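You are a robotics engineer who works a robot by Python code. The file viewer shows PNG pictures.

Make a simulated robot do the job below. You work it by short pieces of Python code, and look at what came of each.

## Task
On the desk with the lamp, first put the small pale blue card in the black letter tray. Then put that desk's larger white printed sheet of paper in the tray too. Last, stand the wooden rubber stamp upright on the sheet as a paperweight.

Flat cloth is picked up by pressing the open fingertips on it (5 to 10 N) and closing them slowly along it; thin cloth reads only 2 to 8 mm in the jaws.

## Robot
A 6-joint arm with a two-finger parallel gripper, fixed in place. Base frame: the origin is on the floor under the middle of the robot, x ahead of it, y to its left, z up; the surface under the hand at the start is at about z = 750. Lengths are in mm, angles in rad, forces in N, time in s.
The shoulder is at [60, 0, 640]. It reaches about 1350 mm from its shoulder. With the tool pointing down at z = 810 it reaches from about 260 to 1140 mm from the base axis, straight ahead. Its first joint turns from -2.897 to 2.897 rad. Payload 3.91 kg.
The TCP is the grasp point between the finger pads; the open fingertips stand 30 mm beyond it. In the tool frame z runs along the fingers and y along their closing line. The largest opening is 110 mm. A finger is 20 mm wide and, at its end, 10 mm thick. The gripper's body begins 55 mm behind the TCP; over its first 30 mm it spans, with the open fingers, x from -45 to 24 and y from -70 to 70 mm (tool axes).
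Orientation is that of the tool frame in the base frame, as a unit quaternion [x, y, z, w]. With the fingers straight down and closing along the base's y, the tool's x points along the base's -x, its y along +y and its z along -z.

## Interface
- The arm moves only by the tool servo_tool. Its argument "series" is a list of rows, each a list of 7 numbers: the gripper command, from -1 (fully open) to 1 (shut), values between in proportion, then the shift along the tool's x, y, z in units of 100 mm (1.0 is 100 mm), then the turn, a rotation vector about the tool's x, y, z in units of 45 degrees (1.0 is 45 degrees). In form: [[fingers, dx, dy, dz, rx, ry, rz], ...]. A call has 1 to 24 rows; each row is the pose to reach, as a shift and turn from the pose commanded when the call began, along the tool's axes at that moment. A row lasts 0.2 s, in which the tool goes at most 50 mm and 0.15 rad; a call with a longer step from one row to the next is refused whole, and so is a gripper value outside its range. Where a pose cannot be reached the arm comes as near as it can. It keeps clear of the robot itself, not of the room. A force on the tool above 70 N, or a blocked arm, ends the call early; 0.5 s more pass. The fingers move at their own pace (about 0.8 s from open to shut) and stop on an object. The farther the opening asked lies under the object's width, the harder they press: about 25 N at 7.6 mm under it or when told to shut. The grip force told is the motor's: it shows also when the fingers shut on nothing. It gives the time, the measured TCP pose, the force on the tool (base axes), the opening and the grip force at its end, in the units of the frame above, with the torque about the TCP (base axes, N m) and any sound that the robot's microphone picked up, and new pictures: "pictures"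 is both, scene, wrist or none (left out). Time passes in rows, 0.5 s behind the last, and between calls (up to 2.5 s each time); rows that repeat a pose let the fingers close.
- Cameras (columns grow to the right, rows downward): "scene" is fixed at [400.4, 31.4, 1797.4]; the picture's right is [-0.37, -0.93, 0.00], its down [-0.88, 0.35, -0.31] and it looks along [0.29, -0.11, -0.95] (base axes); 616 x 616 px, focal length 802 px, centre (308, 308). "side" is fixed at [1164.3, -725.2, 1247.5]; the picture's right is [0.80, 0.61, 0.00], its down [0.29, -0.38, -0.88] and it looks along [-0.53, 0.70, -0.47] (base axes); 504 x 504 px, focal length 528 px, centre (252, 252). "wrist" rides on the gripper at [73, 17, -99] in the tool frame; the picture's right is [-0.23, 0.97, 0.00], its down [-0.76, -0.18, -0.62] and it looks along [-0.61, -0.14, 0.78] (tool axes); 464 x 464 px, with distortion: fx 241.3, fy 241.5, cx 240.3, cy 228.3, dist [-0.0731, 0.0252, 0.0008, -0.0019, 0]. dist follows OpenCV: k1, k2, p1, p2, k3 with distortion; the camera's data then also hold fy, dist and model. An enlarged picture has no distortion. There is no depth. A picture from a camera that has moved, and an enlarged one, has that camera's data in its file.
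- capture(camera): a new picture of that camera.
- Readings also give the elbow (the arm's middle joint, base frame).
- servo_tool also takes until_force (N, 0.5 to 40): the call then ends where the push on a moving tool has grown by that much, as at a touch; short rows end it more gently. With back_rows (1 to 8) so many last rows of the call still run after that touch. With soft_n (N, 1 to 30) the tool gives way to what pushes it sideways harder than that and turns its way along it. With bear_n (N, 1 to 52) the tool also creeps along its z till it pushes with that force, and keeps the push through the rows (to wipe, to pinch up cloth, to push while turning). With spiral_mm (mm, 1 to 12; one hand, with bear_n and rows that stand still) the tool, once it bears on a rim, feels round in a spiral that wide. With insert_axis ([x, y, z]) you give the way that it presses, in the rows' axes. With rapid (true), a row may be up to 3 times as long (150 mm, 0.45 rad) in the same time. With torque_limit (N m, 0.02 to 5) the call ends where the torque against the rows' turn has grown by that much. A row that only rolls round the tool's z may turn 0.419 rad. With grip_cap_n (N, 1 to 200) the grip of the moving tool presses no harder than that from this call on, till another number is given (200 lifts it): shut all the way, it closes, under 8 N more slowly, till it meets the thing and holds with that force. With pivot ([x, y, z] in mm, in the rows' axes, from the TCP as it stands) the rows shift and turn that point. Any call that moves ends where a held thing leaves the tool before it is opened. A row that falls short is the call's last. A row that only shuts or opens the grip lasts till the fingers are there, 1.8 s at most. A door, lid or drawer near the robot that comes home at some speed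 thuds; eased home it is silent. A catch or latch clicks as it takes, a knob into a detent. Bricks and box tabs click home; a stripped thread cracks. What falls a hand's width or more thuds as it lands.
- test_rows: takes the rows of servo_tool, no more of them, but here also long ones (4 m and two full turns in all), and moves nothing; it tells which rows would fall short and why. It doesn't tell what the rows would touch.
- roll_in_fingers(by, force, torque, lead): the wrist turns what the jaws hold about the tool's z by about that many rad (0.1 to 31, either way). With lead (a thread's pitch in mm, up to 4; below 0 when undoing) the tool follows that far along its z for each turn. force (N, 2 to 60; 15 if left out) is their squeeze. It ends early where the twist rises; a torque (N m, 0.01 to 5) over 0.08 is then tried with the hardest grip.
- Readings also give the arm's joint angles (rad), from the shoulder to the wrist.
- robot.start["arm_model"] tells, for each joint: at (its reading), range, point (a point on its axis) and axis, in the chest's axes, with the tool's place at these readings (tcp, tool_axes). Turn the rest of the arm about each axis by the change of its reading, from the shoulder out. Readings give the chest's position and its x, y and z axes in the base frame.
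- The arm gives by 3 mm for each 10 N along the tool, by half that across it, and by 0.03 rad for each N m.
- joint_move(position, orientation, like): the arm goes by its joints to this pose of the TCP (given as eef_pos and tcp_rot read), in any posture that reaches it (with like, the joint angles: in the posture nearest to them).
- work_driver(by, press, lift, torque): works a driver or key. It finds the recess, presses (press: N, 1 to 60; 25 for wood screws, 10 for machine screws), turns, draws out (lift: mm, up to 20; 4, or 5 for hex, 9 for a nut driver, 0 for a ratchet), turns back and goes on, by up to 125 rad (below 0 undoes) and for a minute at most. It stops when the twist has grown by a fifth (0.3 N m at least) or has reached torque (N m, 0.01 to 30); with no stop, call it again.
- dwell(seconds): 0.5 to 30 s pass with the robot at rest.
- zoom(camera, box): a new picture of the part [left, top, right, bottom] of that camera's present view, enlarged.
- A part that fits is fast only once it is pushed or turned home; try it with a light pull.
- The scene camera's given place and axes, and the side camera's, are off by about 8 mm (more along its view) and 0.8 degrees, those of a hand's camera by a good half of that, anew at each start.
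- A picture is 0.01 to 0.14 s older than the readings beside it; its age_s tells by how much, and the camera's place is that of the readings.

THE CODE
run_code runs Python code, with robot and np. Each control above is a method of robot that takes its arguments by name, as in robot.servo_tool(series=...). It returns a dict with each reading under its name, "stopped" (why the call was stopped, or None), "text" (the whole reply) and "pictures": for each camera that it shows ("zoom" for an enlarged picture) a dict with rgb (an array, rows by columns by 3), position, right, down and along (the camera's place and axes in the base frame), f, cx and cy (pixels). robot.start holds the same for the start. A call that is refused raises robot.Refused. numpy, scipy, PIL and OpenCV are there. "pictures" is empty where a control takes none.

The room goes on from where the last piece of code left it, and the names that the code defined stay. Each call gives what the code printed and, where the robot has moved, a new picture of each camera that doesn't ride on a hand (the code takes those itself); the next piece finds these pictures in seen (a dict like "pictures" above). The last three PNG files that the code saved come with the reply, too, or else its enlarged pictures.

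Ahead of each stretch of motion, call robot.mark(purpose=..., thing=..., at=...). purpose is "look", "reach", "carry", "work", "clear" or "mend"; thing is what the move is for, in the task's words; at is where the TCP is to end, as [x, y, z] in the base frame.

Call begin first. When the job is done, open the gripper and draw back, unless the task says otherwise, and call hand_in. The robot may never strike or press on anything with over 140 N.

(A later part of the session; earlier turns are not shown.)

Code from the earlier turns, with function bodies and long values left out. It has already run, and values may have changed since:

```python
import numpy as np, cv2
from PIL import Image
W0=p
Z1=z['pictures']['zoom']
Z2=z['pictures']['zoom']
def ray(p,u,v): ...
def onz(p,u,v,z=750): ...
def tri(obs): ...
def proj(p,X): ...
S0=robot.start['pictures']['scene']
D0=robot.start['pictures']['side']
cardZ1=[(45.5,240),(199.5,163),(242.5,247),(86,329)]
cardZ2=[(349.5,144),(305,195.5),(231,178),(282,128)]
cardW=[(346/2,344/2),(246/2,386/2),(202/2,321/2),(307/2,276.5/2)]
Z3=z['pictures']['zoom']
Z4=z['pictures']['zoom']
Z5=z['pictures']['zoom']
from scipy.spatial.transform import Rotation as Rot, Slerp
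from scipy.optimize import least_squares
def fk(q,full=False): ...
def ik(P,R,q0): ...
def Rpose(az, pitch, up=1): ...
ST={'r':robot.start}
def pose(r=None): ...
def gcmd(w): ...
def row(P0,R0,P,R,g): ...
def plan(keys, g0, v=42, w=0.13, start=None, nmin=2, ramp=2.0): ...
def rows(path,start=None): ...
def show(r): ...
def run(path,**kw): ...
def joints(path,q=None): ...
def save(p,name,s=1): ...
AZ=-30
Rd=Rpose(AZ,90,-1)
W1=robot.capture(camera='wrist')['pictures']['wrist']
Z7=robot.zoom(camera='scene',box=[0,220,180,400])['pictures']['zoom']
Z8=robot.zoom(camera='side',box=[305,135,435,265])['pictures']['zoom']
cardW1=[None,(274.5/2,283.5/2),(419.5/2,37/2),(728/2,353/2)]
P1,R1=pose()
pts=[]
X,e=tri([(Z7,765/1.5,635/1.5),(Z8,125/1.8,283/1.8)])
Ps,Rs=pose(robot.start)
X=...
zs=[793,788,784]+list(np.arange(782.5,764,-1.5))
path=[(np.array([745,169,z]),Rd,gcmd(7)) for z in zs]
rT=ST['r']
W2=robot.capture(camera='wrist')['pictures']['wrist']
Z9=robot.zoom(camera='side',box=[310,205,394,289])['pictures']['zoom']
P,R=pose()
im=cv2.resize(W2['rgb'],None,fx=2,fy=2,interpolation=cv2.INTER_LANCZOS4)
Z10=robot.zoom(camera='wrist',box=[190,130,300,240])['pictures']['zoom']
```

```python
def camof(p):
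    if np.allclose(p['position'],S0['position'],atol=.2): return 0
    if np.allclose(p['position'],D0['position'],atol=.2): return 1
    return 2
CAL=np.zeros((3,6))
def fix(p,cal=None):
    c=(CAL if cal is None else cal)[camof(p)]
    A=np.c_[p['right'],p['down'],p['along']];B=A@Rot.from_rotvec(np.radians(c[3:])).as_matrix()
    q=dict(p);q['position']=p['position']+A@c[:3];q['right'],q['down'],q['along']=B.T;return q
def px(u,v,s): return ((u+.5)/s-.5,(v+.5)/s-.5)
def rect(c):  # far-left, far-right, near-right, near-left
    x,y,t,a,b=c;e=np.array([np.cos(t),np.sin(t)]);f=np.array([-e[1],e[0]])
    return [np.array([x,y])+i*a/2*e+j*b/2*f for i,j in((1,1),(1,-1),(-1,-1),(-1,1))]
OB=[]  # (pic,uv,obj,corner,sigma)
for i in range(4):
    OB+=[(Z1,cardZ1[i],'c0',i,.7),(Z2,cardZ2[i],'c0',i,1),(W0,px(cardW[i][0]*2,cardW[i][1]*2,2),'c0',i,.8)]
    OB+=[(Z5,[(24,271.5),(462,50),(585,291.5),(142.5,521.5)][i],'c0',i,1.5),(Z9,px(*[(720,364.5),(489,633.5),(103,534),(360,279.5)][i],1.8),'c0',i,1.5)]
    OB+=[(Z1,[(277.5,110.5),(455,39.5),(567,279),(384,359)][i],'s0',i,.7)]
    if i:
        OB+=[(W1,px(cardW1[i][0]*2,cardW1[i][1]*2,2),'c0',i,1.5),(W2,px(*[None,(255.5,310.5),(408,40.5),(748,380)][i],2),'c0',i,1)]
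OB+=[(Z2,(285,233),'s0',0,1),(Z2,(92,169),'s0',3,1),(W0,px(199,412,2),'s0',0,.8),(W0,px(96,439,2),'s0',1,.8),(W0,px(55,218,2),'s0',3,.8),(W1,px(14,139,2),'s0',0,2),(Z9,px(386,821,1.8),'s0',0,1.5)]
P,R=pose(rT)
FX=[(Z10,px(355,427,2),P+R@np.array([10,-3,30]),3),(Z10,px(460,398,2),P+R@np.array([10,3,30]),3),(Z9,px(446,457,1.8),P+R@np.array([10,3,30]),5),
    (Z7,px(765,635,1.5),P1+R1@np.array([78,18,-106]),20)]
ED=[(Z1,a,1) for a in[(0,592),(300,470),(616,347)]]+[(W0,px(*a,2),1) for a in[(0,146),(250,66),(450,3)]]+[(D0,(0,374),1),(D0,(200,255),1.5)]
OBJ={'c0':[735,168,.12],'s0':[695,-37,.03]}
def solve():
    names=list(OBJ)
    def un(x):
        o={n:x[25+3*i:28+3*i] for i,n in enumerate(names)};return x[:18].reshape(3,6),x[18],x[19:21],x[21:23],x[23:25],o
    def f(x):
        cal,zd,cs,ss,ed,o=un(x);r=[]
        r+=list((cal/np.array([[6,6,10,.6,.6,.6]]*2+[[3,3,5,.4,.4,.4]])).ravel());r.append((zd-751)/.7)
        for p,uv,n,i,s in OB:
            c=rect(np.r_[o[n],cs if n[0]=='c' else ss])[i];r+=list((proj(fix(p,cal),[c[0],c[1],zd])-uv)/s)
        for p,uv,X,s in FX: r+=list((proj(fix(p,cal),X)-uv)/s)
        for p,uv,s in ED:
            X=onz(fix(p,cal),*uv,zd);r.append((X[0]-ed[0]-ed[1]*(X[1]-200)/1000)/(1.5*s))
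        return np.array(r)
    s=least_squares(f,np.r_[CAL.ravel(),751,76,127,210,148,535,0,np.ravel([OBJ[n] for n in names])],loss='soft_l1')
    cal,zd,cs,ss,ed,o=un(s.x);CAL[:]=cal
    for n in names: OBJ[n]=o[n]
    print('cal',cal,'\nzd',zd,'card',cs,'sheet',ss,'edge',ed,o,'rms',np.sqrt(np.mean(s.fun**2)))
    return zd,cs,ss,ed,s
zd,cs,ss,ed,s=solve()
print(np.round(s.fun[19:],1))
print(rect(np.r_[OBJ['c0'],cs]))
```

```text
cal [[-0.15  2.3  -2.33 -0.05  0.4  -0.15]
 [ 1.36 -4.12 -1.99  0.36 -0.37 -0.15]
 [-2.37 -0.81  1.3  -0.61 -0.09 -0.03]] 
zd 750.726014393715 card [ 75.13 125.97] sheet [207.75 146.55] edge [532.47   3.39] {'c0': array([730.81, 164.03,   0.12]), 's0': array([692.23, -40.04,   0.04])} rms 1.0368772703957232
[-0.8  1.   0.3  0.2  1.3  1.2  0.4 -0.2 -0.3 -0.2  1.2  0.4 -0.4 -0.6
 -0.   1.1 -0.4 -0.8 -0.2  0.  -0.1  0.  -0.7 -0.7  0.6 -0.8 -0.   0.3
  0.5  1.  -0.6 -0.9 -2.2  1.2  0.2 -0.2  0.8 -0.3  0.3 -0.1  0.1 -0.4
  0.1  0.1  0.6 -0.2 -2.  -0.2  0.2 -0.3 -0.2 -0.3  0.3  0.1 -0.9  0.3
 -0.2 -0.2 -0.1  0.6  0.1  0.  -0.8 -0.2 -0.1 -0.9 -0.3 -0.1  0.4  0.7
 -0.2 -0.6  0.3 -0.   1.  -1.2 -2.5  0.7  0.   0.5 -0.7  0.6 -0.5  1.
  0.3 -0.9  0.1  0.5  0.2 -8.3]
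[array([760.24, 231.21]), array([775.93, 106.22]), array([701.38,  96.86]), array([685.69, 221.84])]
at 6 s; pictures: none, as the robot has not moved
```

```python
P,R=pose()
T=P+np.array([-187.5,48,0])
robot.mark(purpose='work',thing='small pale blue card',at=list(map(float,T)))
path=plan([(T,R,gcmd(7))],gcmd(7),v=15,ramp=3)
print(len(path))
r=run(path,bear_n=5)
W3=robot.capture(camera='wrist')['pictures']['wrist'];save(W3,'w3.png',2)
Z11=robot.zoom(camera='side',box=[250,170,334,254])['pictures']['zoom'];save(Z11,'z11.png',1.8)
```

```text
16
{'stopped': None, 'time': 9.6, 'eef_pos': [557.9, 215.9, 780.3], 'tcp_rot': [-0.499, 0.867, 0.0, 0.002], 'force': [0.2, -0.5, 4.1], 'torque': [-0.03, -0.02, 0.02], 'width': 6.0, 'gripper_force': 0.0, 'joint angles': [-0.41, 0.003, 0.0, 2.114, 0.0, 1.021, -0.634], 'elbow': [105.3, 19.5, 1232.6], "joints allow a turn about the tool's z of": [3.665, -2.269]}
at 10 s; pictures: scene, side, w3.png, z11.png
```

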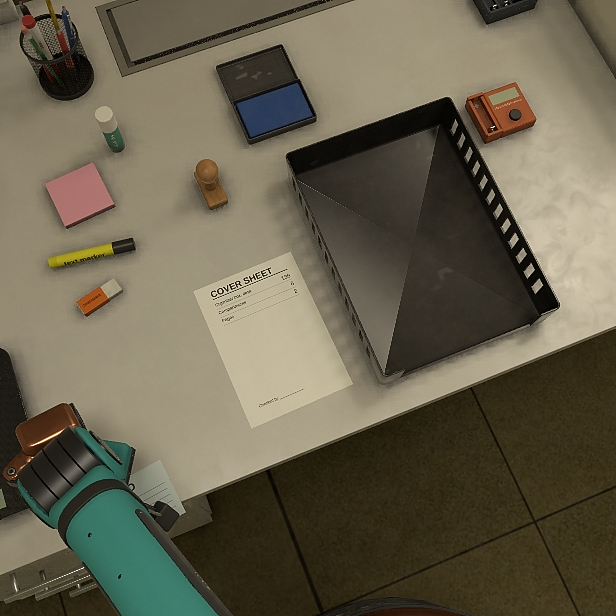

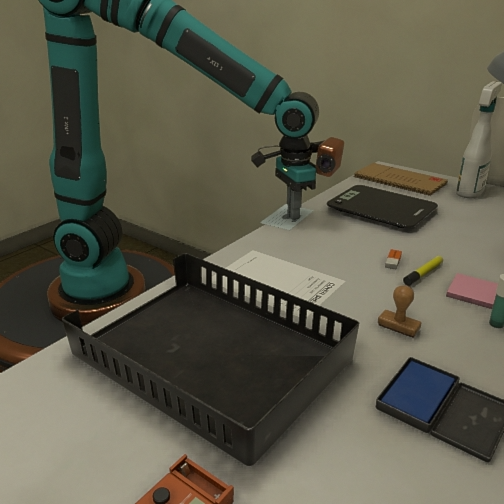

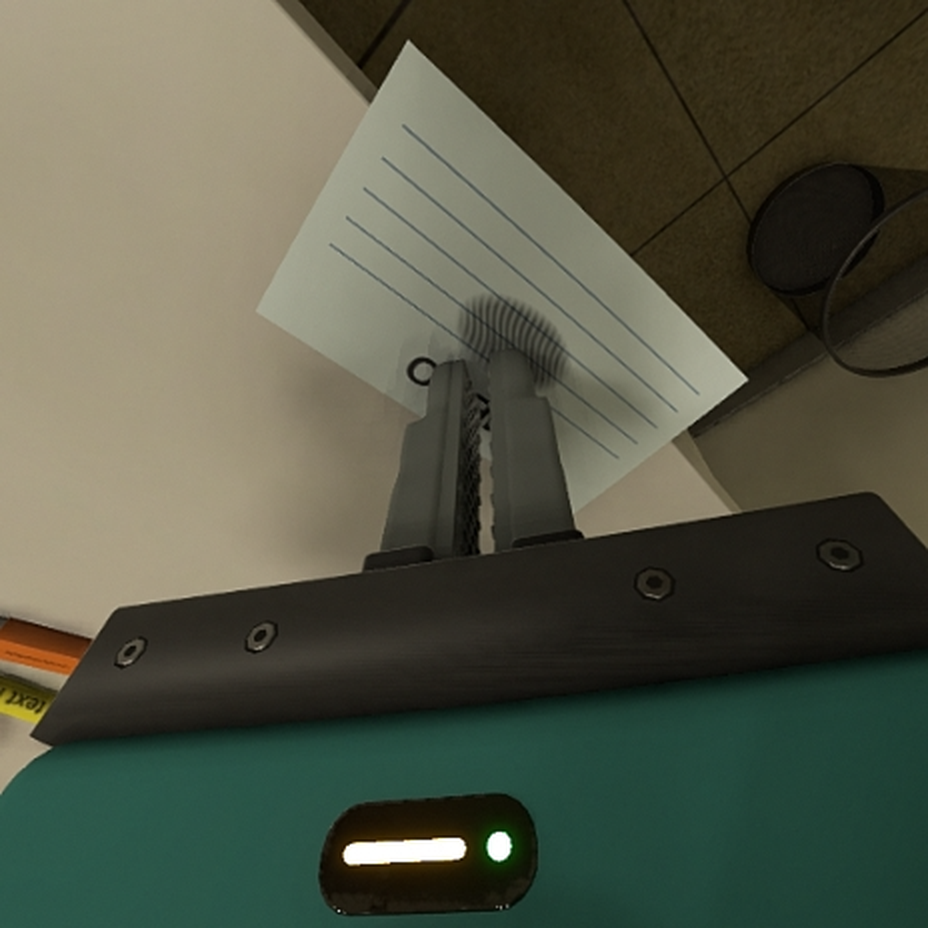

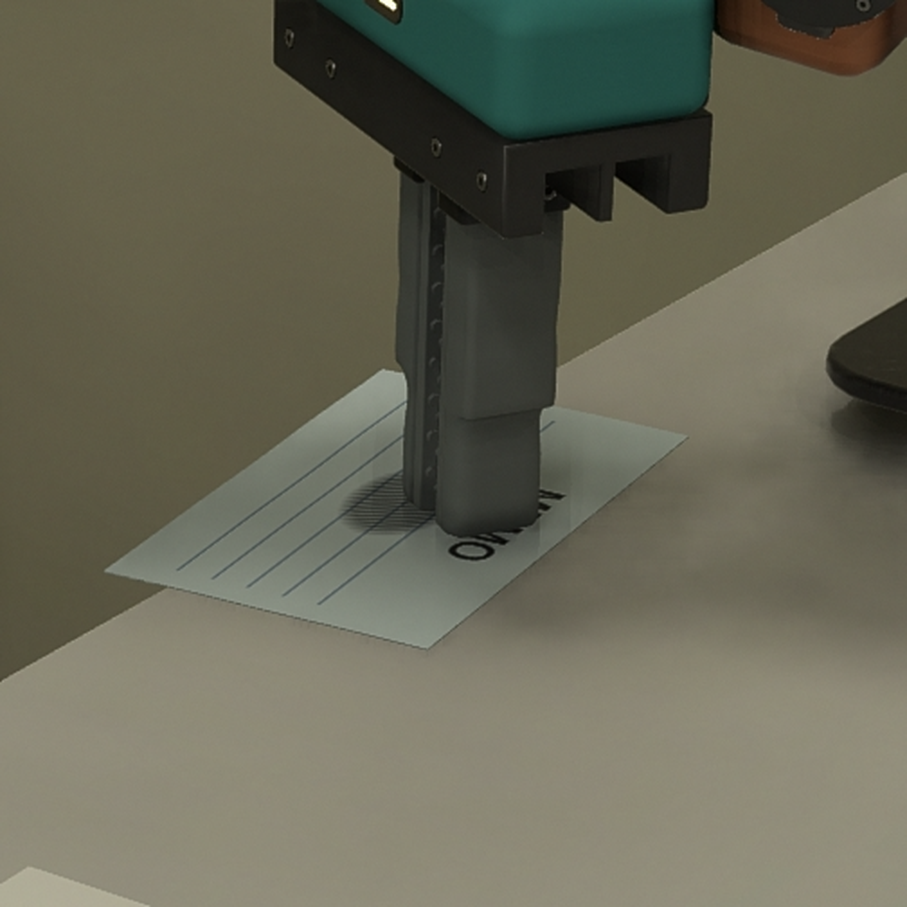

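```python
r3=ST['r']
w=fix(W3)
for a in [(273,0),(369,102),(672,440),(738,510)]: print('edge',onz(w,*px(*a,2),750.3))
for a in [(256,310.5),(408,40),(748,379)]: print('card',onz(w,*px(*a,2),750.6))
s_=fix(Z11)
for a in [(688,437),(428,649),(105,571),(385,369)]: print('card side',onz(s_,*px(*a,1.8),750.6))
for a in [(0,681),(165,589),(560,366),(906,173)]: print('edge side',onz(s_,*px(*a,1.8),750.3))
```

```text
edge [529.16 122.81 750.3 ]
edge [528.7  146.75 750.3 ]
edge [528.2 275.6 750.3]
edge [526.18 324.   750.3 ]
card [589.32 155.01 750.6 ]
card [514.42 145.61 750.6 ]
card [498.56 270.6  750.6 ]
card side [574.67 277.99 750.6 ]
card side [590.   153.59 750.6 ]
card side [515.26 143.62 750.6 ]
card side [500.03 269.03 750.6 ]
edge side [529.82  89.18 750.3 ]
edge side [530.11 144.65 750.3 ]
edge side [530.03 295.25 750.3 ]
edge side [530.75 449.59 750.3 ]
at 10 s; pictures: none, as the robot has not moved
```

```python
def tipkey(tip,az,pitch,w):
    R=Rpose(az,pitch,-1);return (np.array(tip,float)-30*R[:,2],R,gcmd(w))
keys=[tipkey([555,217.5,772],AZ,86,9),tipkey([507,240,790],AZ,52,22),tipkey([477,254,770],AZ,18,30),tipkey([482,252,752],AZ,0,30)]
path=plan(keys,gcmd(7),v=30,w=0.125)
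print(len(path));print(robot.test_rows(series=rows(path))['text'])
for (P,R,g),q in zip(path,joints(path)):
    w_=(1-g)*55;lo=P+R@np.array([-10,w_/2+10,30]);print(P+30*R[:,2],lo,q)
```

```text
15
every row is in reach
[557.31 216.32 757.57] [550.41 231.88 757.32] [-0.42 -0.    0.    2.11 -0.02  1.02 -0.62]
[553.61 218.22 773.38] [545.82 234.26 771.98] [-0.45 -0.03  0.    2.11 -0.09  1.01 -0.55]
[544.42 222.68 778.75] [535.63 239.3  775.23] [-0.51 -0.07  0.    2.15 -0.23  0.96 -0.41]
[533.46 227.81 782.69] [524.07 244.77 776.8 ] [-0.58 -0.1   0.    2.19 -0.38  0.93 -0.26]
[522.33 232.95 785.85] [512.69 250.06 777.4 ] [-0.66 -0.12  0.    2.23 -0.54  0.93 -0.08]
[512.2  237.6  788.52] [502.65 254.66 777.35] [-0.73 -0.14  0.    2.26 -0.71  0.94  0.09]
[504.09 241.35 790.52] [495.08 258.1  776.63] [-0.8  -0.14  0.    2.3  -0.86  0.98  0.25]
[495.6  245.33 789.1 ] [487.7  261.44 772.72] [-0.86 -0.13  0.    2.33 -1.01  1.04  0.4 ]
[487.23 249.27 784.7 ] [480.75 264.56 765.94] [-0.92 -0.11  0.    2.37 -1.13  1.11  0.55]
[480.54 252.42 778.7 ] [475.8  266.7  757.72] [-0.97 -0.07  0.    2.41 -1.24  1.19  0.68]
[477.08 254.   772.48] [474.39 267.1  749.51] [-1.01 -0.03  0.    2.44 -1.34  1.28  0.8 ]
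[477.53 253.7  766.83] [477.25 265.41 742.58] [-1.03  0.02  0.    2.47 -1.43  1.37  0.9 ]
[478.91 253.09 759.92] [481.26 263.29 735.11] [-1.04  0.09  0.    2.49 -1.51  1.46  1.  ]
[481.   252.34 754.04] [485.33 261.39 729.05] [-1.04  0.14  0.    2.51 -1.56  1.54  1.07]
[482. 252. 752.] [487.   260.66 727.  ] [-1.04  0.16  0.    2.51 -1.58  1.57  1.1 ]
at 10 s; pictures: scene, side
```

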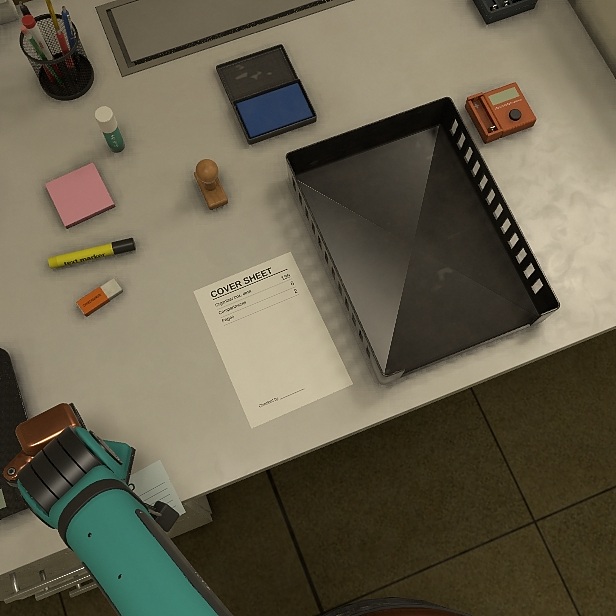

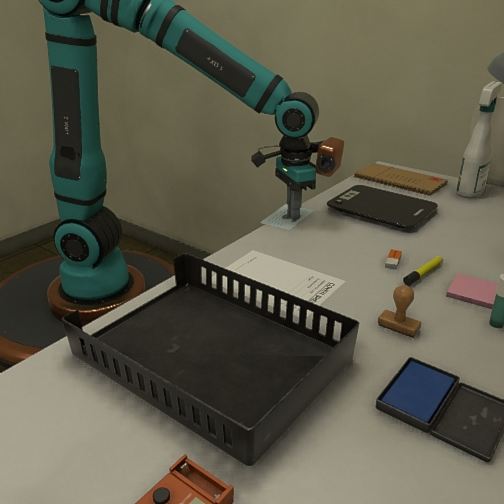

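```python
P,R=pose()
path[0]=(P+np.array([0,0,7.]),R,gcmd(7)); path[1]=(path[1][0],path[1][1],gcmd(7))
robot.mark(purpose='reach',thing='small pale blue card',at=[494.5,245,752])
r=run(path)
W4=robot.capture(camera='wrist')['pictures']['wrist'];save(W4,'w4.png',2)
Z12=robot.zoom(camera='side',box=[216,170,320,274])['pictures']['zoom'];save(Z12,'z12.png',1.8)
Z13=robot.zoom(camera='scene',box=[70,440,200,570])['pictures']['zoom'];save(Z13,'z13.png',1.5)
```

```text
{'stopped': None, 'time': 13.0, 'eef_pos': [457.5, 268.4, 751.4], 'tcp_rot': [-0.355, 0.615, -0.61, 0.351], 'force': [0.8, 0.0, 0.3], 'torque': [0.01, 0.0, -0.02], 'width': 29.3, 'gripper_force': 0.0, 'joint angles': [-1.038, 0.152, 0.0, 2.51, -1.574, 1.56, 1.091], 'elbow': [124.3, 115.3, 1218.3], "joints allow a turn about the tool's z of": [1.92, -4.014]}
at 13 s; pictures: scene, side, w4.png, z12.png, z13.png
```

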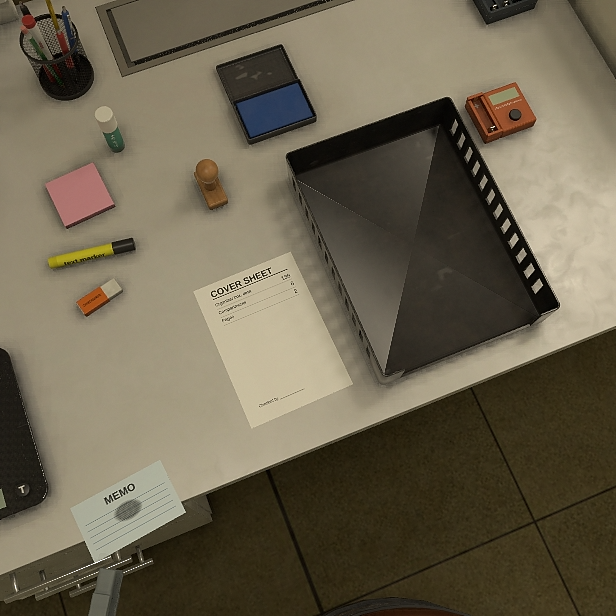

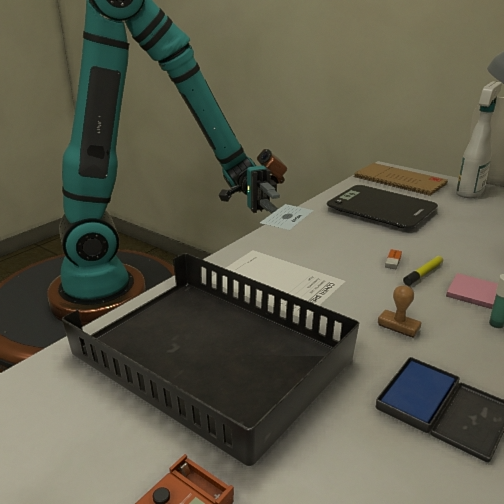

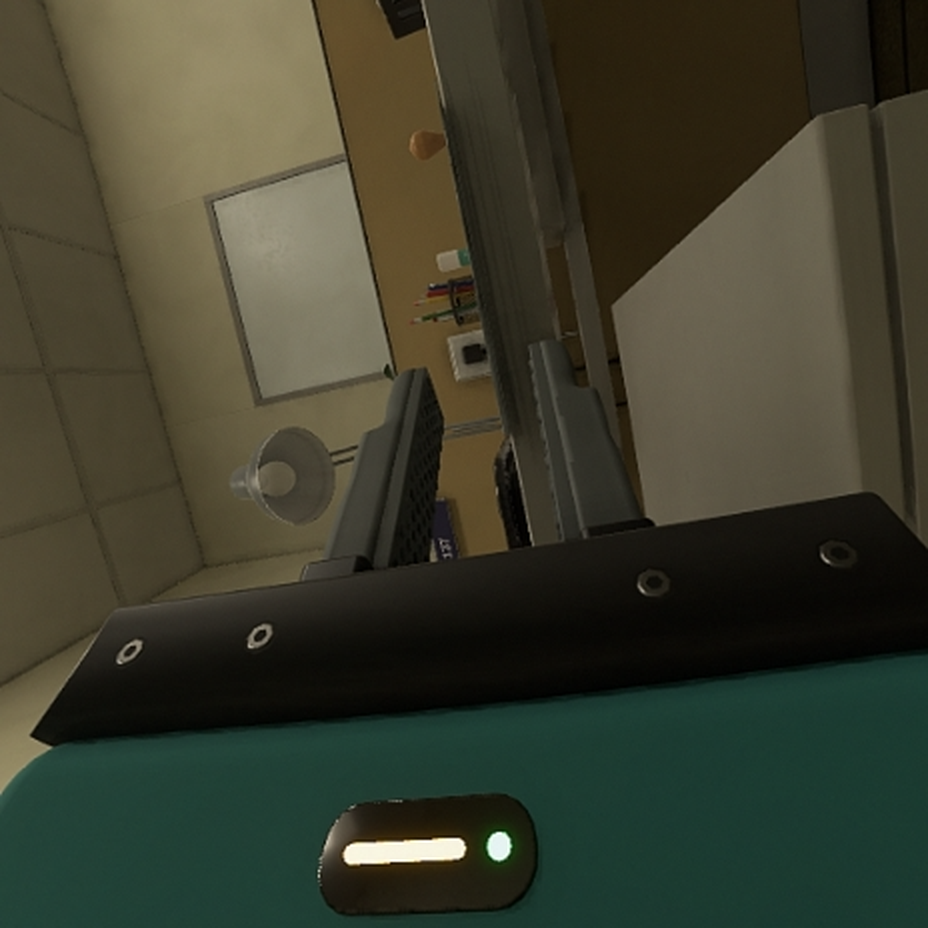

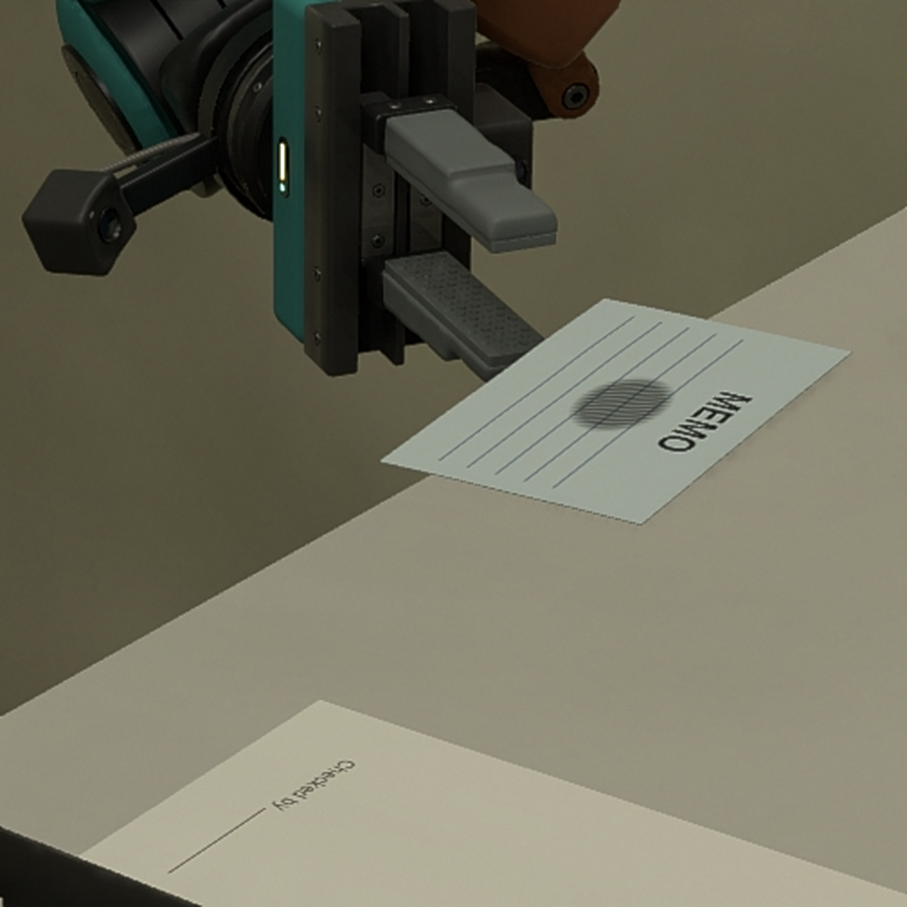

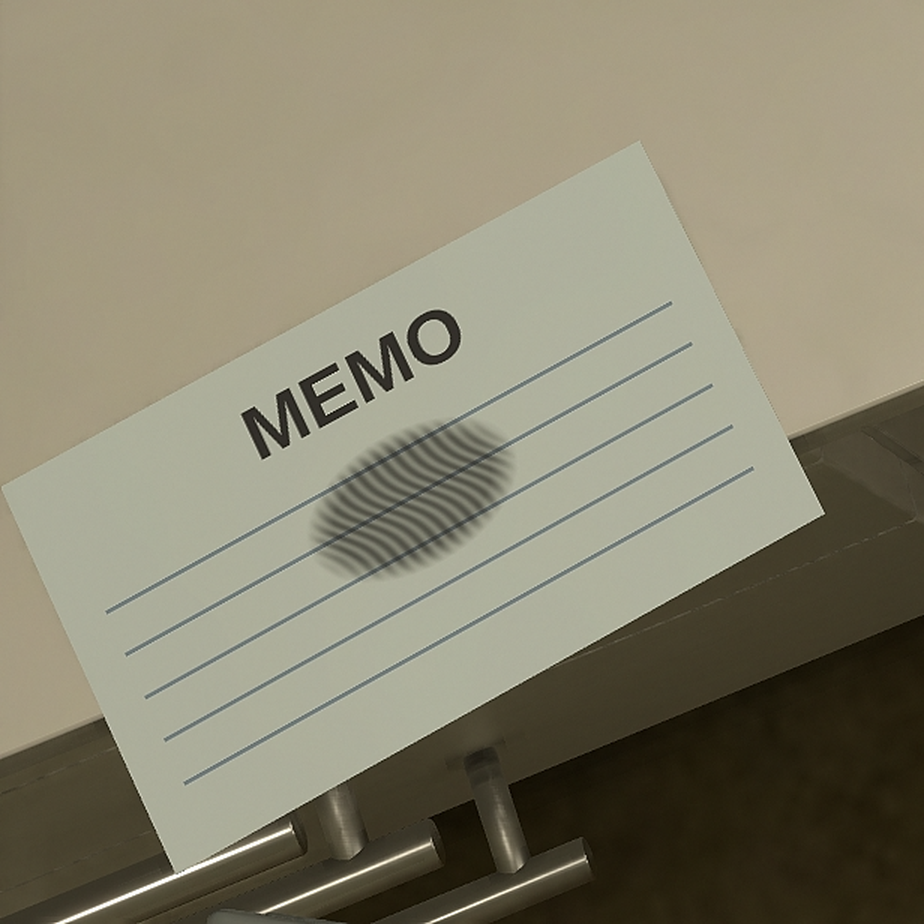

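```python
r4=ST['r'];P,R=pose();print(P+30*R[:,2],R)
Z14=robot.zoom(camera='scene',box=[60,512,164,616])['pictures']['zoom']
im=Z14['rgb'].copy();im=cv2.resize(im,None,fx=1.5,fy=1.5)
for x in(10,-10):
    for y in(-14.6,-24.6,14.6):
        u=proj(fix(Z14),P+R@np.array([x,y,30]))*1.5;cv2.circle(im,(int(u[0]),int(u[1])),3,(255,0,0),-1)
Image.fromarray(im).save('a.png')
for x in(10,-10): print(proj(fix(Z12),P+R@np.array([x,-14.6,30]))*1.8)
for a in[(2,487),(640,141),(824,514),(177,874)]: print(onz(fix(Z13),*px(*a,1.5),750.6))
for a in[(0,757),(103,716),(790,438),(923,385)]: print('edge',onz(fix(Z13),*px(*a,1.5),750.3))
```

```text
[483.46 253.36 751.13] [[-0.5  -0.01  0.87]
 [-0.87  0.   -0.5 ]
 [ 0.   -1.   -0.01]]
[494.88 255.93]
[560.4  245.64]
[574.6  278.48 750.6 ]
[590.84 153.45 750.6 ]
[516.13 143.82 750.6 ]
[499.94 268.8  750.6 ]
edge [530.28 292.01 750.3 ]
edge [530.26 273.19 750.3 ]
edge [530.92 145.2  750.3 ]
edge [530.91 120.01 750.3 ]
at 13 s; pictures: a.png
```

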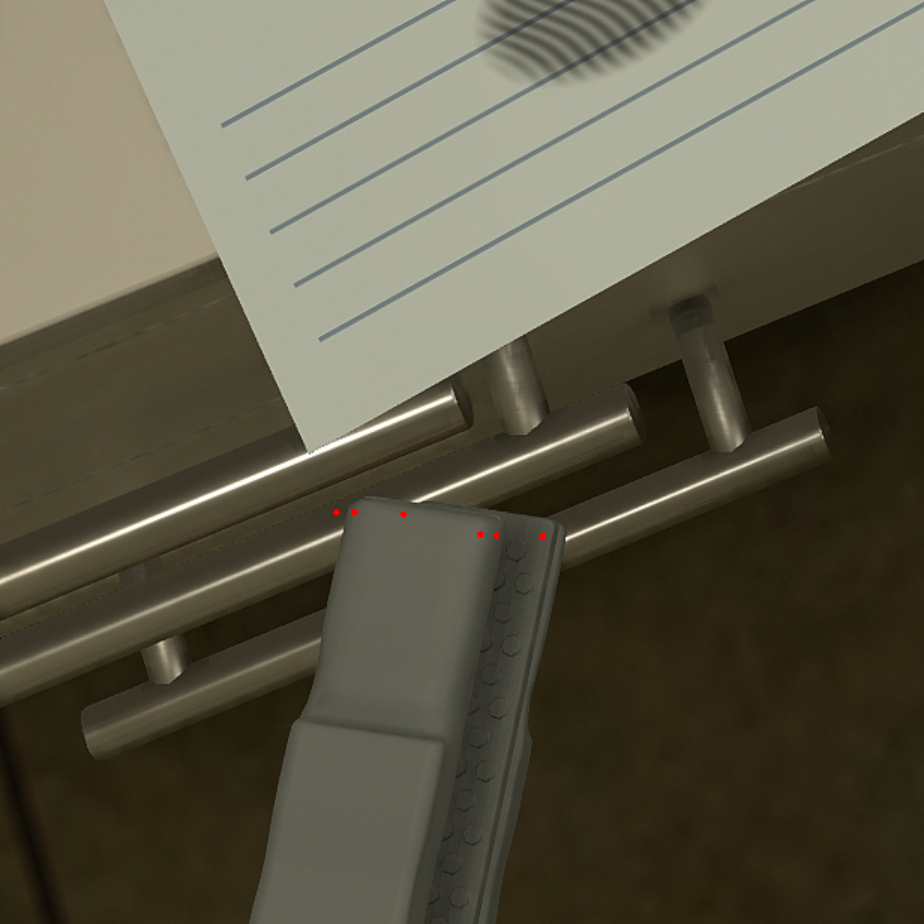

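```python
k=tipkey([520.8,230,751.8],AZ,0,22)
path=plan([k],gcmd(30),v=12,ramp=1.5)
path+=[(k[0],k[1],gcmd(12)),(k[0],k[1],1.0),(k[0],k[1],1.0)]
print(len(path))
r=run(path)
W5=robot.capture(camera='wrist')['pictures']['wrist'];save(W5,'w5.png',2)
Z15=robot.zoom(camera='side',box=[236,170,320,254])['pictures']['zoom'];save(Z15,'z15.png',1.8)
Z16=robot.zoom(camera='scene',box=[60,450,200,590])['pictures']['zoom'];save(Z16,'z16.png',1.5)
```

```text
9
{'stopped': None, 'time': 15.8, 'eef_pos': [493.5, 245.3, 752.1], 'tcp_rot': [0.352, -0.611, 0.614, -0.354], 'force': [0.0, -0.5, 0.6], 'mean force': [-0.29, 0.01, 0.27], 'torque': [0.01, -0.01, -0.01], 'width': 1.6, 'gripper_force': 25.1, 'joint angles': [-0.939, 0.157, 0.0, 2.508, -1.669, 1.527, 1.103], 'elbow': [141.4, 111.6, 1216.9], "joints allow a turn about the tool's z of": [1.92, -4.014]}
at 16 s; pictures: scene, side, w5.png, z15.png, z16.png
```

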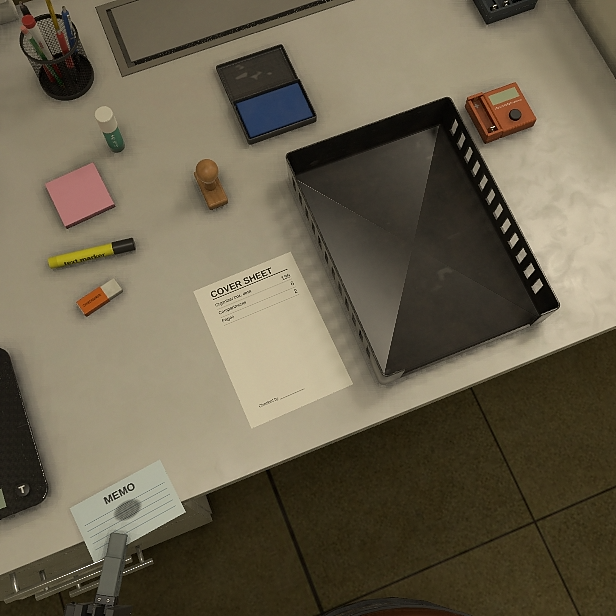

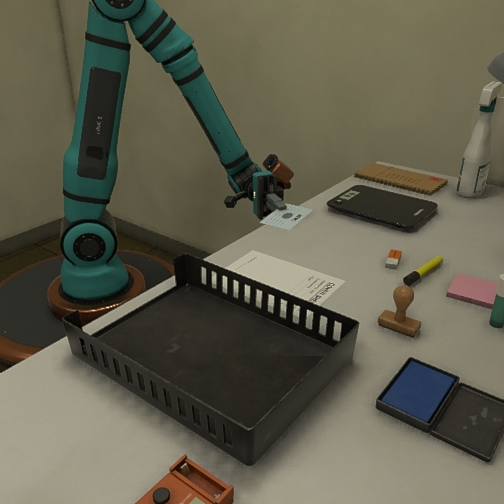

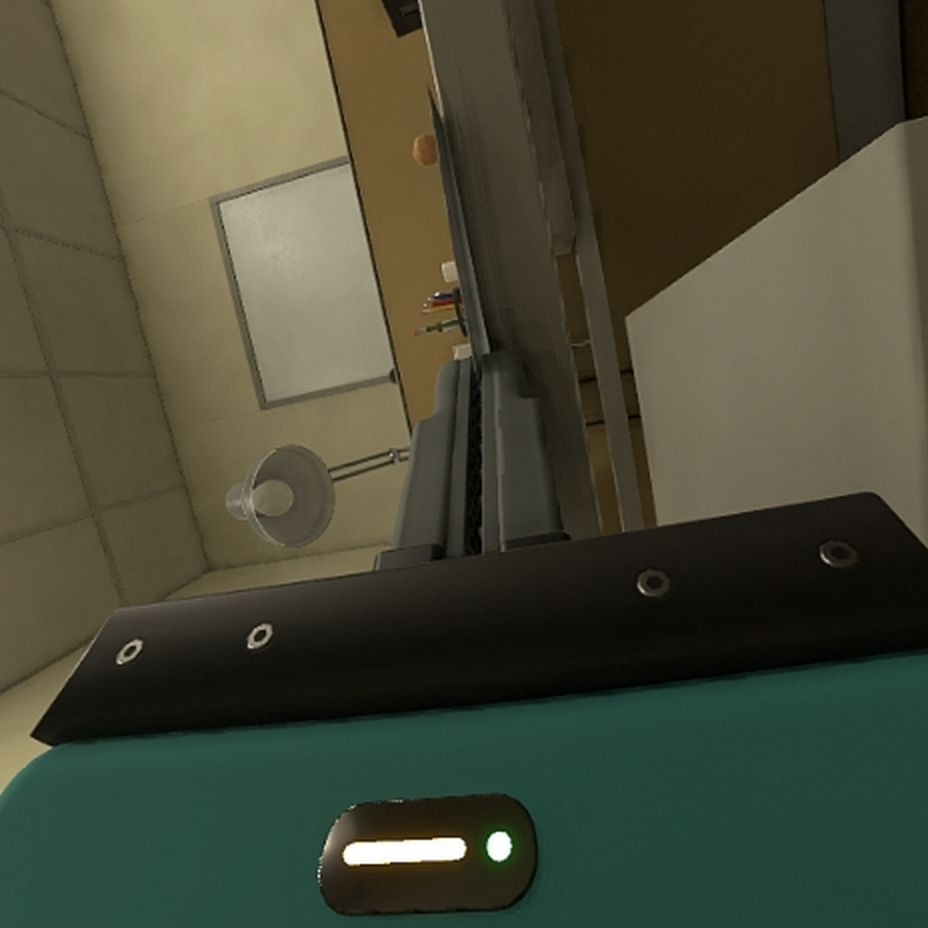

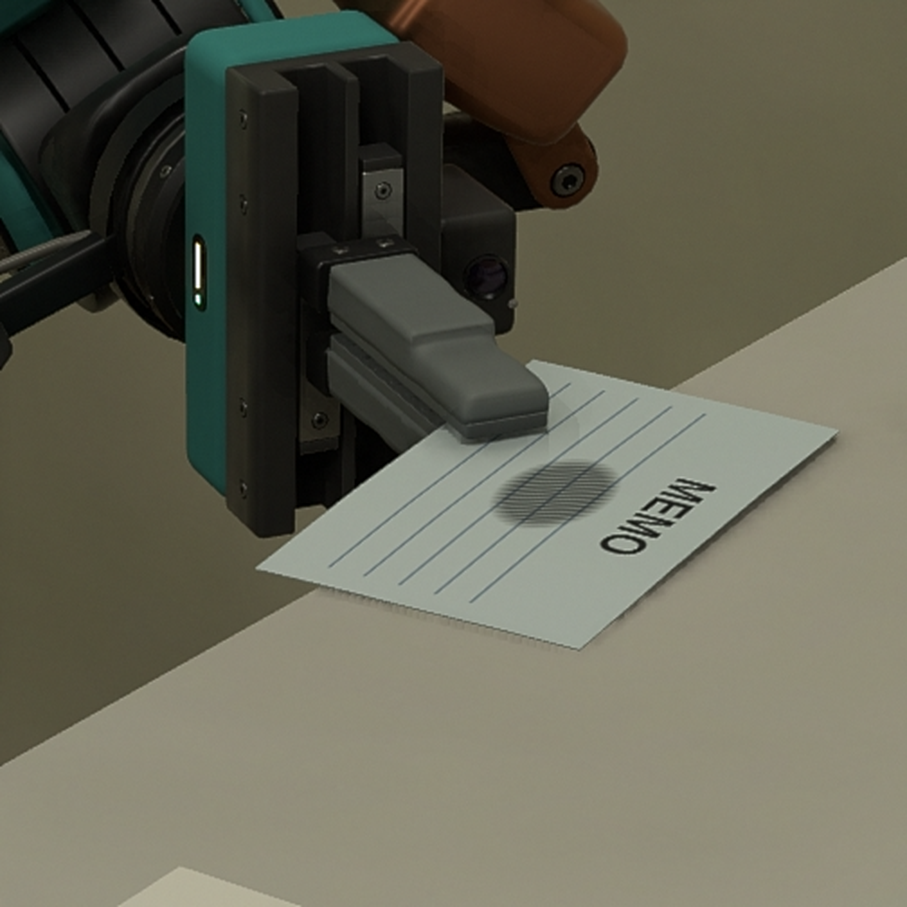

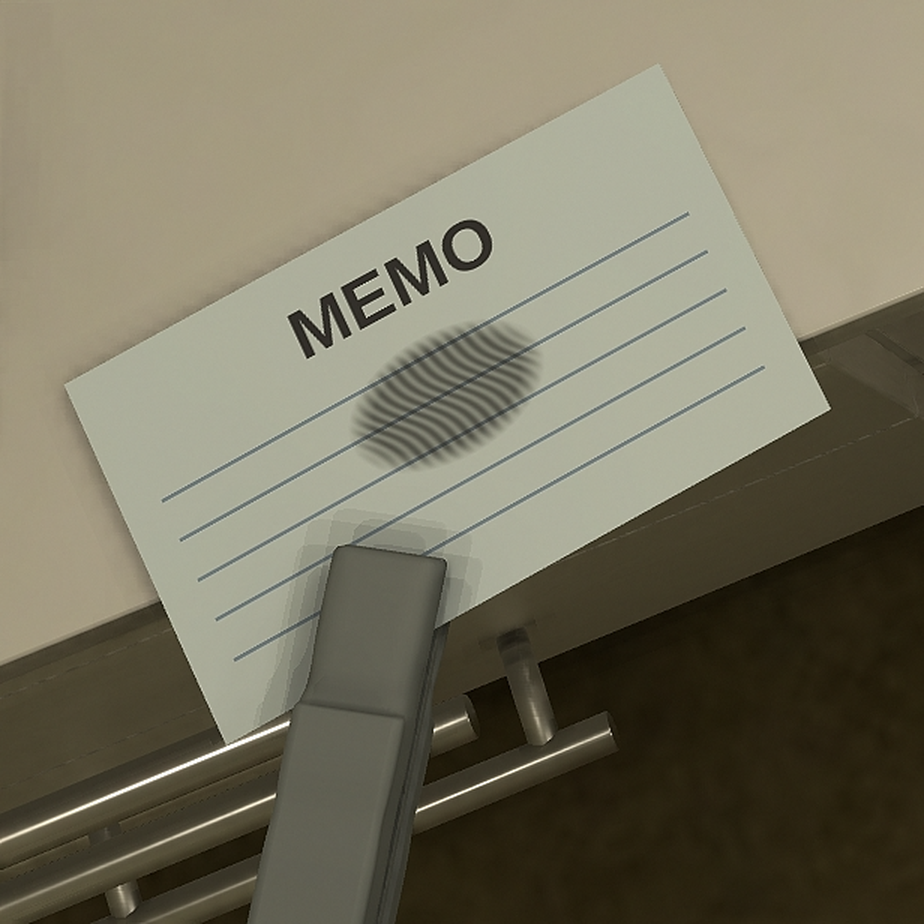

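```python
r5=ST['r'];Pg,Rg=pose()
cardT=[Rg.T@(np.array([x-1,y+1.5,752.1])-Pg) for x,y in[(574.6,278.5),(590.8,153.5),(516.1,143.8),(499.9,268.8)]]
print(np.array(cardT))
a3,a4=fix(Z3),fix(Z4)
for a,b in [((31,163),(488,217)),((345,52),(316,388)),((558,456),(21,208)),((218,591),(207,109)),((260,578),(196,120)),((524,468),(44,200))]:
    print(tri([(a3,*a),(a4,*b)]))
print('floor',[onz(a3,*a,753) for a in[(56,214),(326,104),(520,474),(222,584)]])
print('floor side',onz(a4,216,161,753))
Z17=robot.zoom(camera='scene',box=[360,270,570,400])['pictures']['zoom'];save(Z17,'z17.png',1.5)
Z18=robot.zoom(camera='side',box=[55,235,215,365])['pictures']['zoom'];save(Z18,'z18.png',1.8)
```

```text
[[-70.18   0.29  51.91]
 [ 29.85   0.64 128.59]
 [ 75.7    0.33  68.82]
 [-24.34  -0.03  -7.86]]
(array([ 910.6 , -146.49,  814.53]), [0.1, 0.1])
(array([ 911.2 , -396.1 ,  812.63]), [1.6, 1.6])
(array([ 573.28, -396.27,  818.41]), [1.7, 1.7])
(array([ 570.22, -150.25,  815.39]), [4.9, 4.9])
(array([ 571.92, -176.24,  812.95]), [0.0, 0.0])
(array([ 574.56, -372.8 ,  814.97]), [2.0, 2.0])
floor [array([ 895.63, -159.68,  753.  ]), array([ 907.  , -387.86,  753.  ]), array([ 583.92, -391.86,  753.  ]), array([ 588.31, -162.65,  753.  ])]
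floor side [ 578.19 -156.41  753.  ]
at 16 s; pictures: z17.png, z18.png
```

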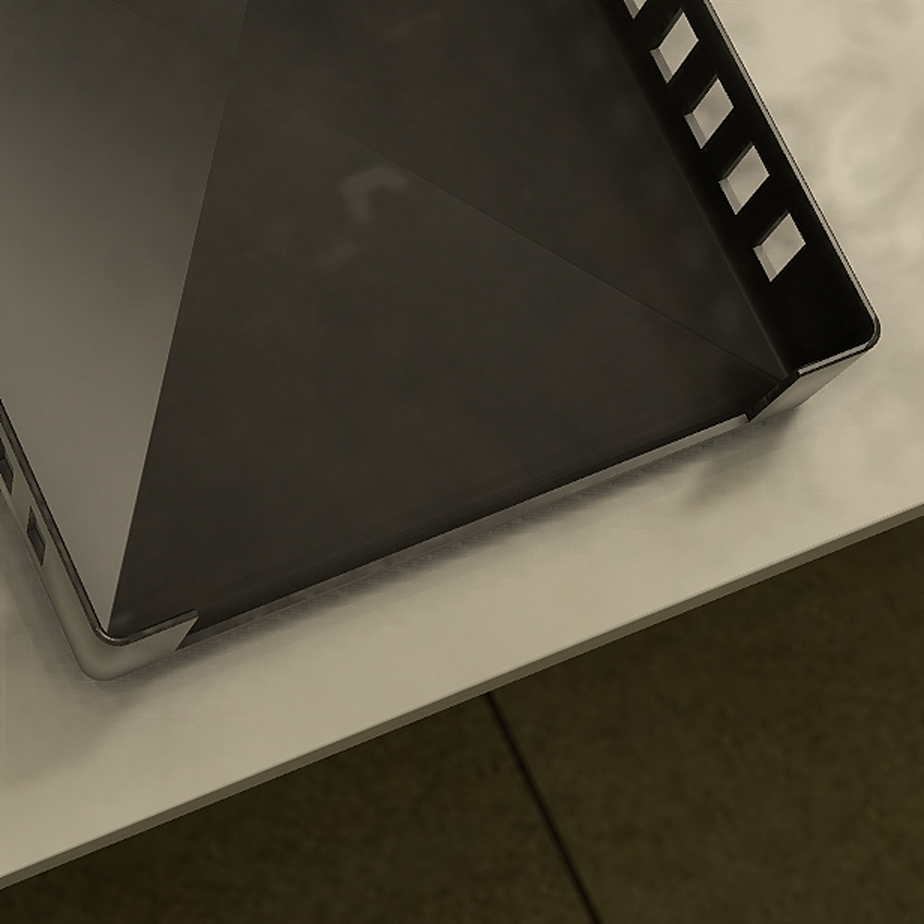

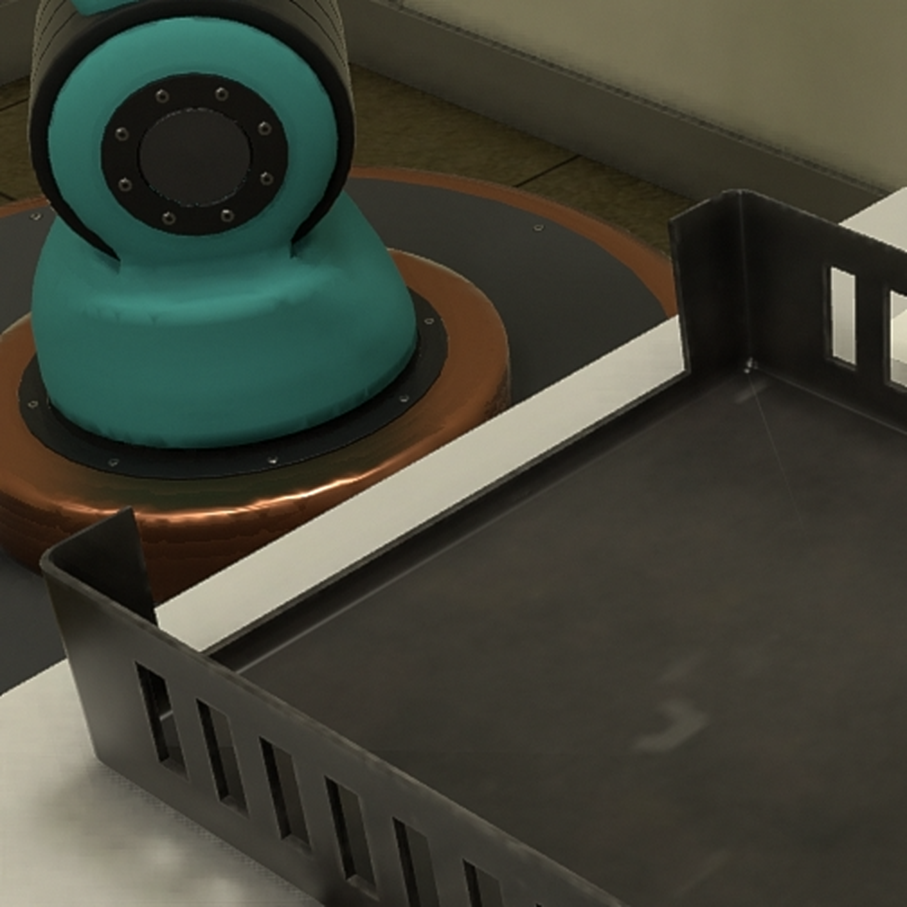

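```python
def boxpts(lo,hi,st=7):
    ax=[np.linspace(l,h,max(2,int((h-l)/st)+1)) for l,h in zip(lo,hi)]
    g=np.stack(np.meshgrid(*ax),-1).reshape(-1,3);m=np.zeros(len(g),bool)
    for i in range(3): m|=np.isclose(g[:,i],lo[i])|np.isclose(g[:,i],hi[i])
    return g[m]
BODY=np.vstack([boxpts([-45,-70,-85],[24,70,-55]),boxpts([-30,-62,-105],[26,62,-85]),boxpts([-42,-42,-160],[42,42,-105]),
   boxpts([58,-2,-122],[98,36,-82]),boxpts([-78,-22,-115],[-45,25,-60]),boxpts([-105,-95,-150],[-30,-25,-72]),boxpts([-105,-25,-150],[-40,8,-120]),boxpts([-62,-62,-260],[62,62,-160],12)])
def fing(w): 
    f=np.vstack([boxpts([-10,w/2,5],[10,w/2+10,30],5),boxpts([-12,w/2,-55],[12,w/2+15,5],5)]);return np.vstack([f,f*[1,-1,1]])
ENV={'desk':([529,-900,720],[1300,800,750.5]),'floor':([571,-398,750],[912,-147,754]),'lip':([570,-398,750],[576,-147,765]),'left':([570,-153,750],[912,-146,816]),'right':([570,-399,750],[912,-392,816]),
 'back':([905,-398,750],[913,-146,816]),'postL':([570,-178,750],[576,-146,816]),'postR':([570,-399,750],[576,-371,816]),'scale':([592,297,750],[812,470,772])}
def clear(pts):
    best=(1e9,'')
    for n,(lo,hi) in ENV.items():
        q=np.maximum(np.array(lo)-pts,pts-np.array(hi));d=np.linalg.norm(np.maximum(q,0),axis=1)+np.minimum(q.max(1),0)
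        if d.min()<best[0]: best=(round(float(d.min()),1),n)
    return best
def clr(P,R,w=2): return clear(P+BODY@R.T),clear(P+fing(w)@R.T)
cardT=np.array(cardT);cardT[:,1]=0
def relpose(objT,Rg,phi0,far,phi,th,roll=0,h=2):
    # object's far edge middle at far (x,y), h over tray floor; object heading phi, tilted nose-down th
    R=Rot.from_euler('z',phi,degrees=True).as_matrix()@Rot.from_euler('y',th,degrees=True).as_matrix()@Rot.from_euler('x',roll,degrees=True).as_matrix()@Rot.from_euler('z',-phi0,degrees=True).as_matrix()@Rg
    c=objT@R.T;m=(c[0]+c[1])/2
    return np.array([far[0]-m[0],far[1]-m[1],753.5+h-c[:,2].min()]),R
qn=np.array(r5['joint angles'])
for far in[(740,-280),(760,-285)]:
  for phi in(0,-6):
    for th,roll in[(35,0),(40,0),(45,0),(50,0),(35,8),(40,8)]:
        P,R=relpose(cardT,Rg,7.3,far,phi,th,roll)
        q,e=ik(P,R,[.2,0,0,2.1,-1.6,.4,1.])
        print(far,phi,th,roll,P+30*R[:,2],clr(P,R,16),q)
```

```text
(740, -280) 0 35 0 [ 690.58 -259.44  789.82] ((-3.4, 'left'), (17.5, 'floor')) [ 0.24  0.02  0.    2.3  -1.99  0.5   0.32]
(740, -280) 0 40 0 [ 693.75 -259.44  793.98] ((-3.4, 'left'), (22.2, 'floor')) [ 0.23  0.02  0.    2.26 -1.77  0.48  0.05]
(740, -280) 0 45 0 [ 697.27 -259.44  797.85] ((-3.4, 'left'), (26.8, 'floor')) [ 0.23  0.02  0.    2.22 -1.54  0.48 -0.21]
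(740, -280) 0 50 0 [ 701.12 -259.44  801.39] ((-3.4, 'left'), (31.1, 'floor')) [ 0.22  0.03  0.    2.17 -1.34  0.52 -0.45]
(740, -280) 0 35 8 [ 692.22 -259.59  799.16] ((-3.1, 'left'), (27.9, 'floor')) [ 0.24  0.01  0.    2.25 -1.7   0.46  0.15]
(740, -280) 0 40 8 [ 695.59 -259.59  802.74] ((-3.1, 'left'), (32.0, 'floor')) [ 0.23  0.02  0.    2.21 -1.48  0.48 -0.12]
(740, -280) -6 35 0 [ 693.   -254.38  789.82] ((-3.5, 'left'), (17.5, 'floor')) [ 0.19  0.04  0.    2.27 -1.82  0.6   0.24]
(740, -280) -6 40 0 [ 696.15 -254.71  793.98] ((-3.1, 'left'), (22.2, 'floor')) [ 0.19  0.04  0.    2.23 -1.64  0.59  0.02]
(740, -280) -6 45 0 [ 699.65 -255.08  797.85] ((-2.7, 'left'), (26.8, 'floor')) [ 0.19  0.04  0.    2.19 -1.46  0.6  -0.2 ]
(740, -280) -6 50 0 [ 703.48 -255.48  801.39] ((-2.4, 'left'), (31.1, 'floor')) [ 0.19  0.06  0.    2.15 -1.3   0.63 -0.41]
(740, -280) -6 35 8 [ 694.62 -254.71  799.16] ((-3.1, 'left'), (27.9, 'floor')) [ 0.19  0.03  0.    2.22 -1.59  0.58  0.12]
(740, -280) -6 40 8 [ 697.97 -255.06  802.74] ((-3.4, 'left'), (32.0, 'floor')) [ 0.19  0.04  0.    2.18 -1.41  0.59 -0.09]
(760, -285) 0 35 0 [ 710.58 -264.44  789.82] ((-3.3, 'left'), (17.5, 'floor')) [ 0.24  0.05  0.    2.26 -1.98  0.49  0.31]
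(760, -285) 0 40 0 [ 713.75 -264.44  793.98] ((-3.3, 'left'), (22.2, 'floor')) [ 0.23  0.05  0.    2.22 -1.76  0.47  0.04]
(760, -285) 0 45 0 [ 717.27 -264.44  797.85] ((-3.3, 'left'), (26.8, 'floor')) [ 0.23  0.06  0.    2.18 -1.53  0.48 -0.22]
(760, -285) 0 50 0 [ 721.12 -264.44  801.39] ((-3.3, 'left'), (31.1, 'floor')) [ 0.22  0.06  0.    2.14 -1.34  0.52 -0.46]
(760, -285) 0 35 8 [ 712.22 -264.59  799.16] ((-2.6, 'left'), (27.9, 'floor')) [ 0.24  0.04  0.    2.21 -1.69  0.46  0.14]
(760, -285) 0 40 8 [ 715.59 -264.59  802.74] ((-2.6, 'left'), (32.0, 'floor')) [ 0.23  0.05  0.    2.17 -1.47  0.48 -0.13]
(760, -285) -6 35 0 [ 713.   -259.38  789.82] ((-3.4, 'left'), (17.5, 'floor')) [ 0.19  0.07  0.    2.23 -1.82  0.6   0.23]
(760, -285) -6 40 0 [ 716.15 -259.71  793.98] ((-3.0, 'left'), (22.2, 'floor')) [ 0.19  0.07  0.    2.19 -1.63  0.59  0.01]
(760, -285) -6 45 0 [ 719.65 -260.08  797.85] ((-2.7, 'left'), (26.8, 'floor')) [ 0.19  0.08  0.    2.15 -1.45  0.6  -0.22]
(760, -285) -6 50 0 [ 723.48 -260.48  801.39] ((-2.3, 'left'), (31.1, 'floor')) [ 0.19  0.09  0.    2.11 -1.29  0.63 -0.42]
(760, -285) -6 35 8 [ 714.62 -259.71  799.16] ((-3.2, 'left'), (27.9, 'floor')) [ 0.19  0.06  0.    2.19 -1.58  0.58  0.12]
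(760, -285) -6 40 8 [ 717.97 -260.06  802.74] ((-3.0, 'left'), (32.0, 'floor')) [ 0.19  0.07  0.    2.14 -1.4   0.59 -0.1 ]
at 16 s; pictures: none, as the robot has not moved
```

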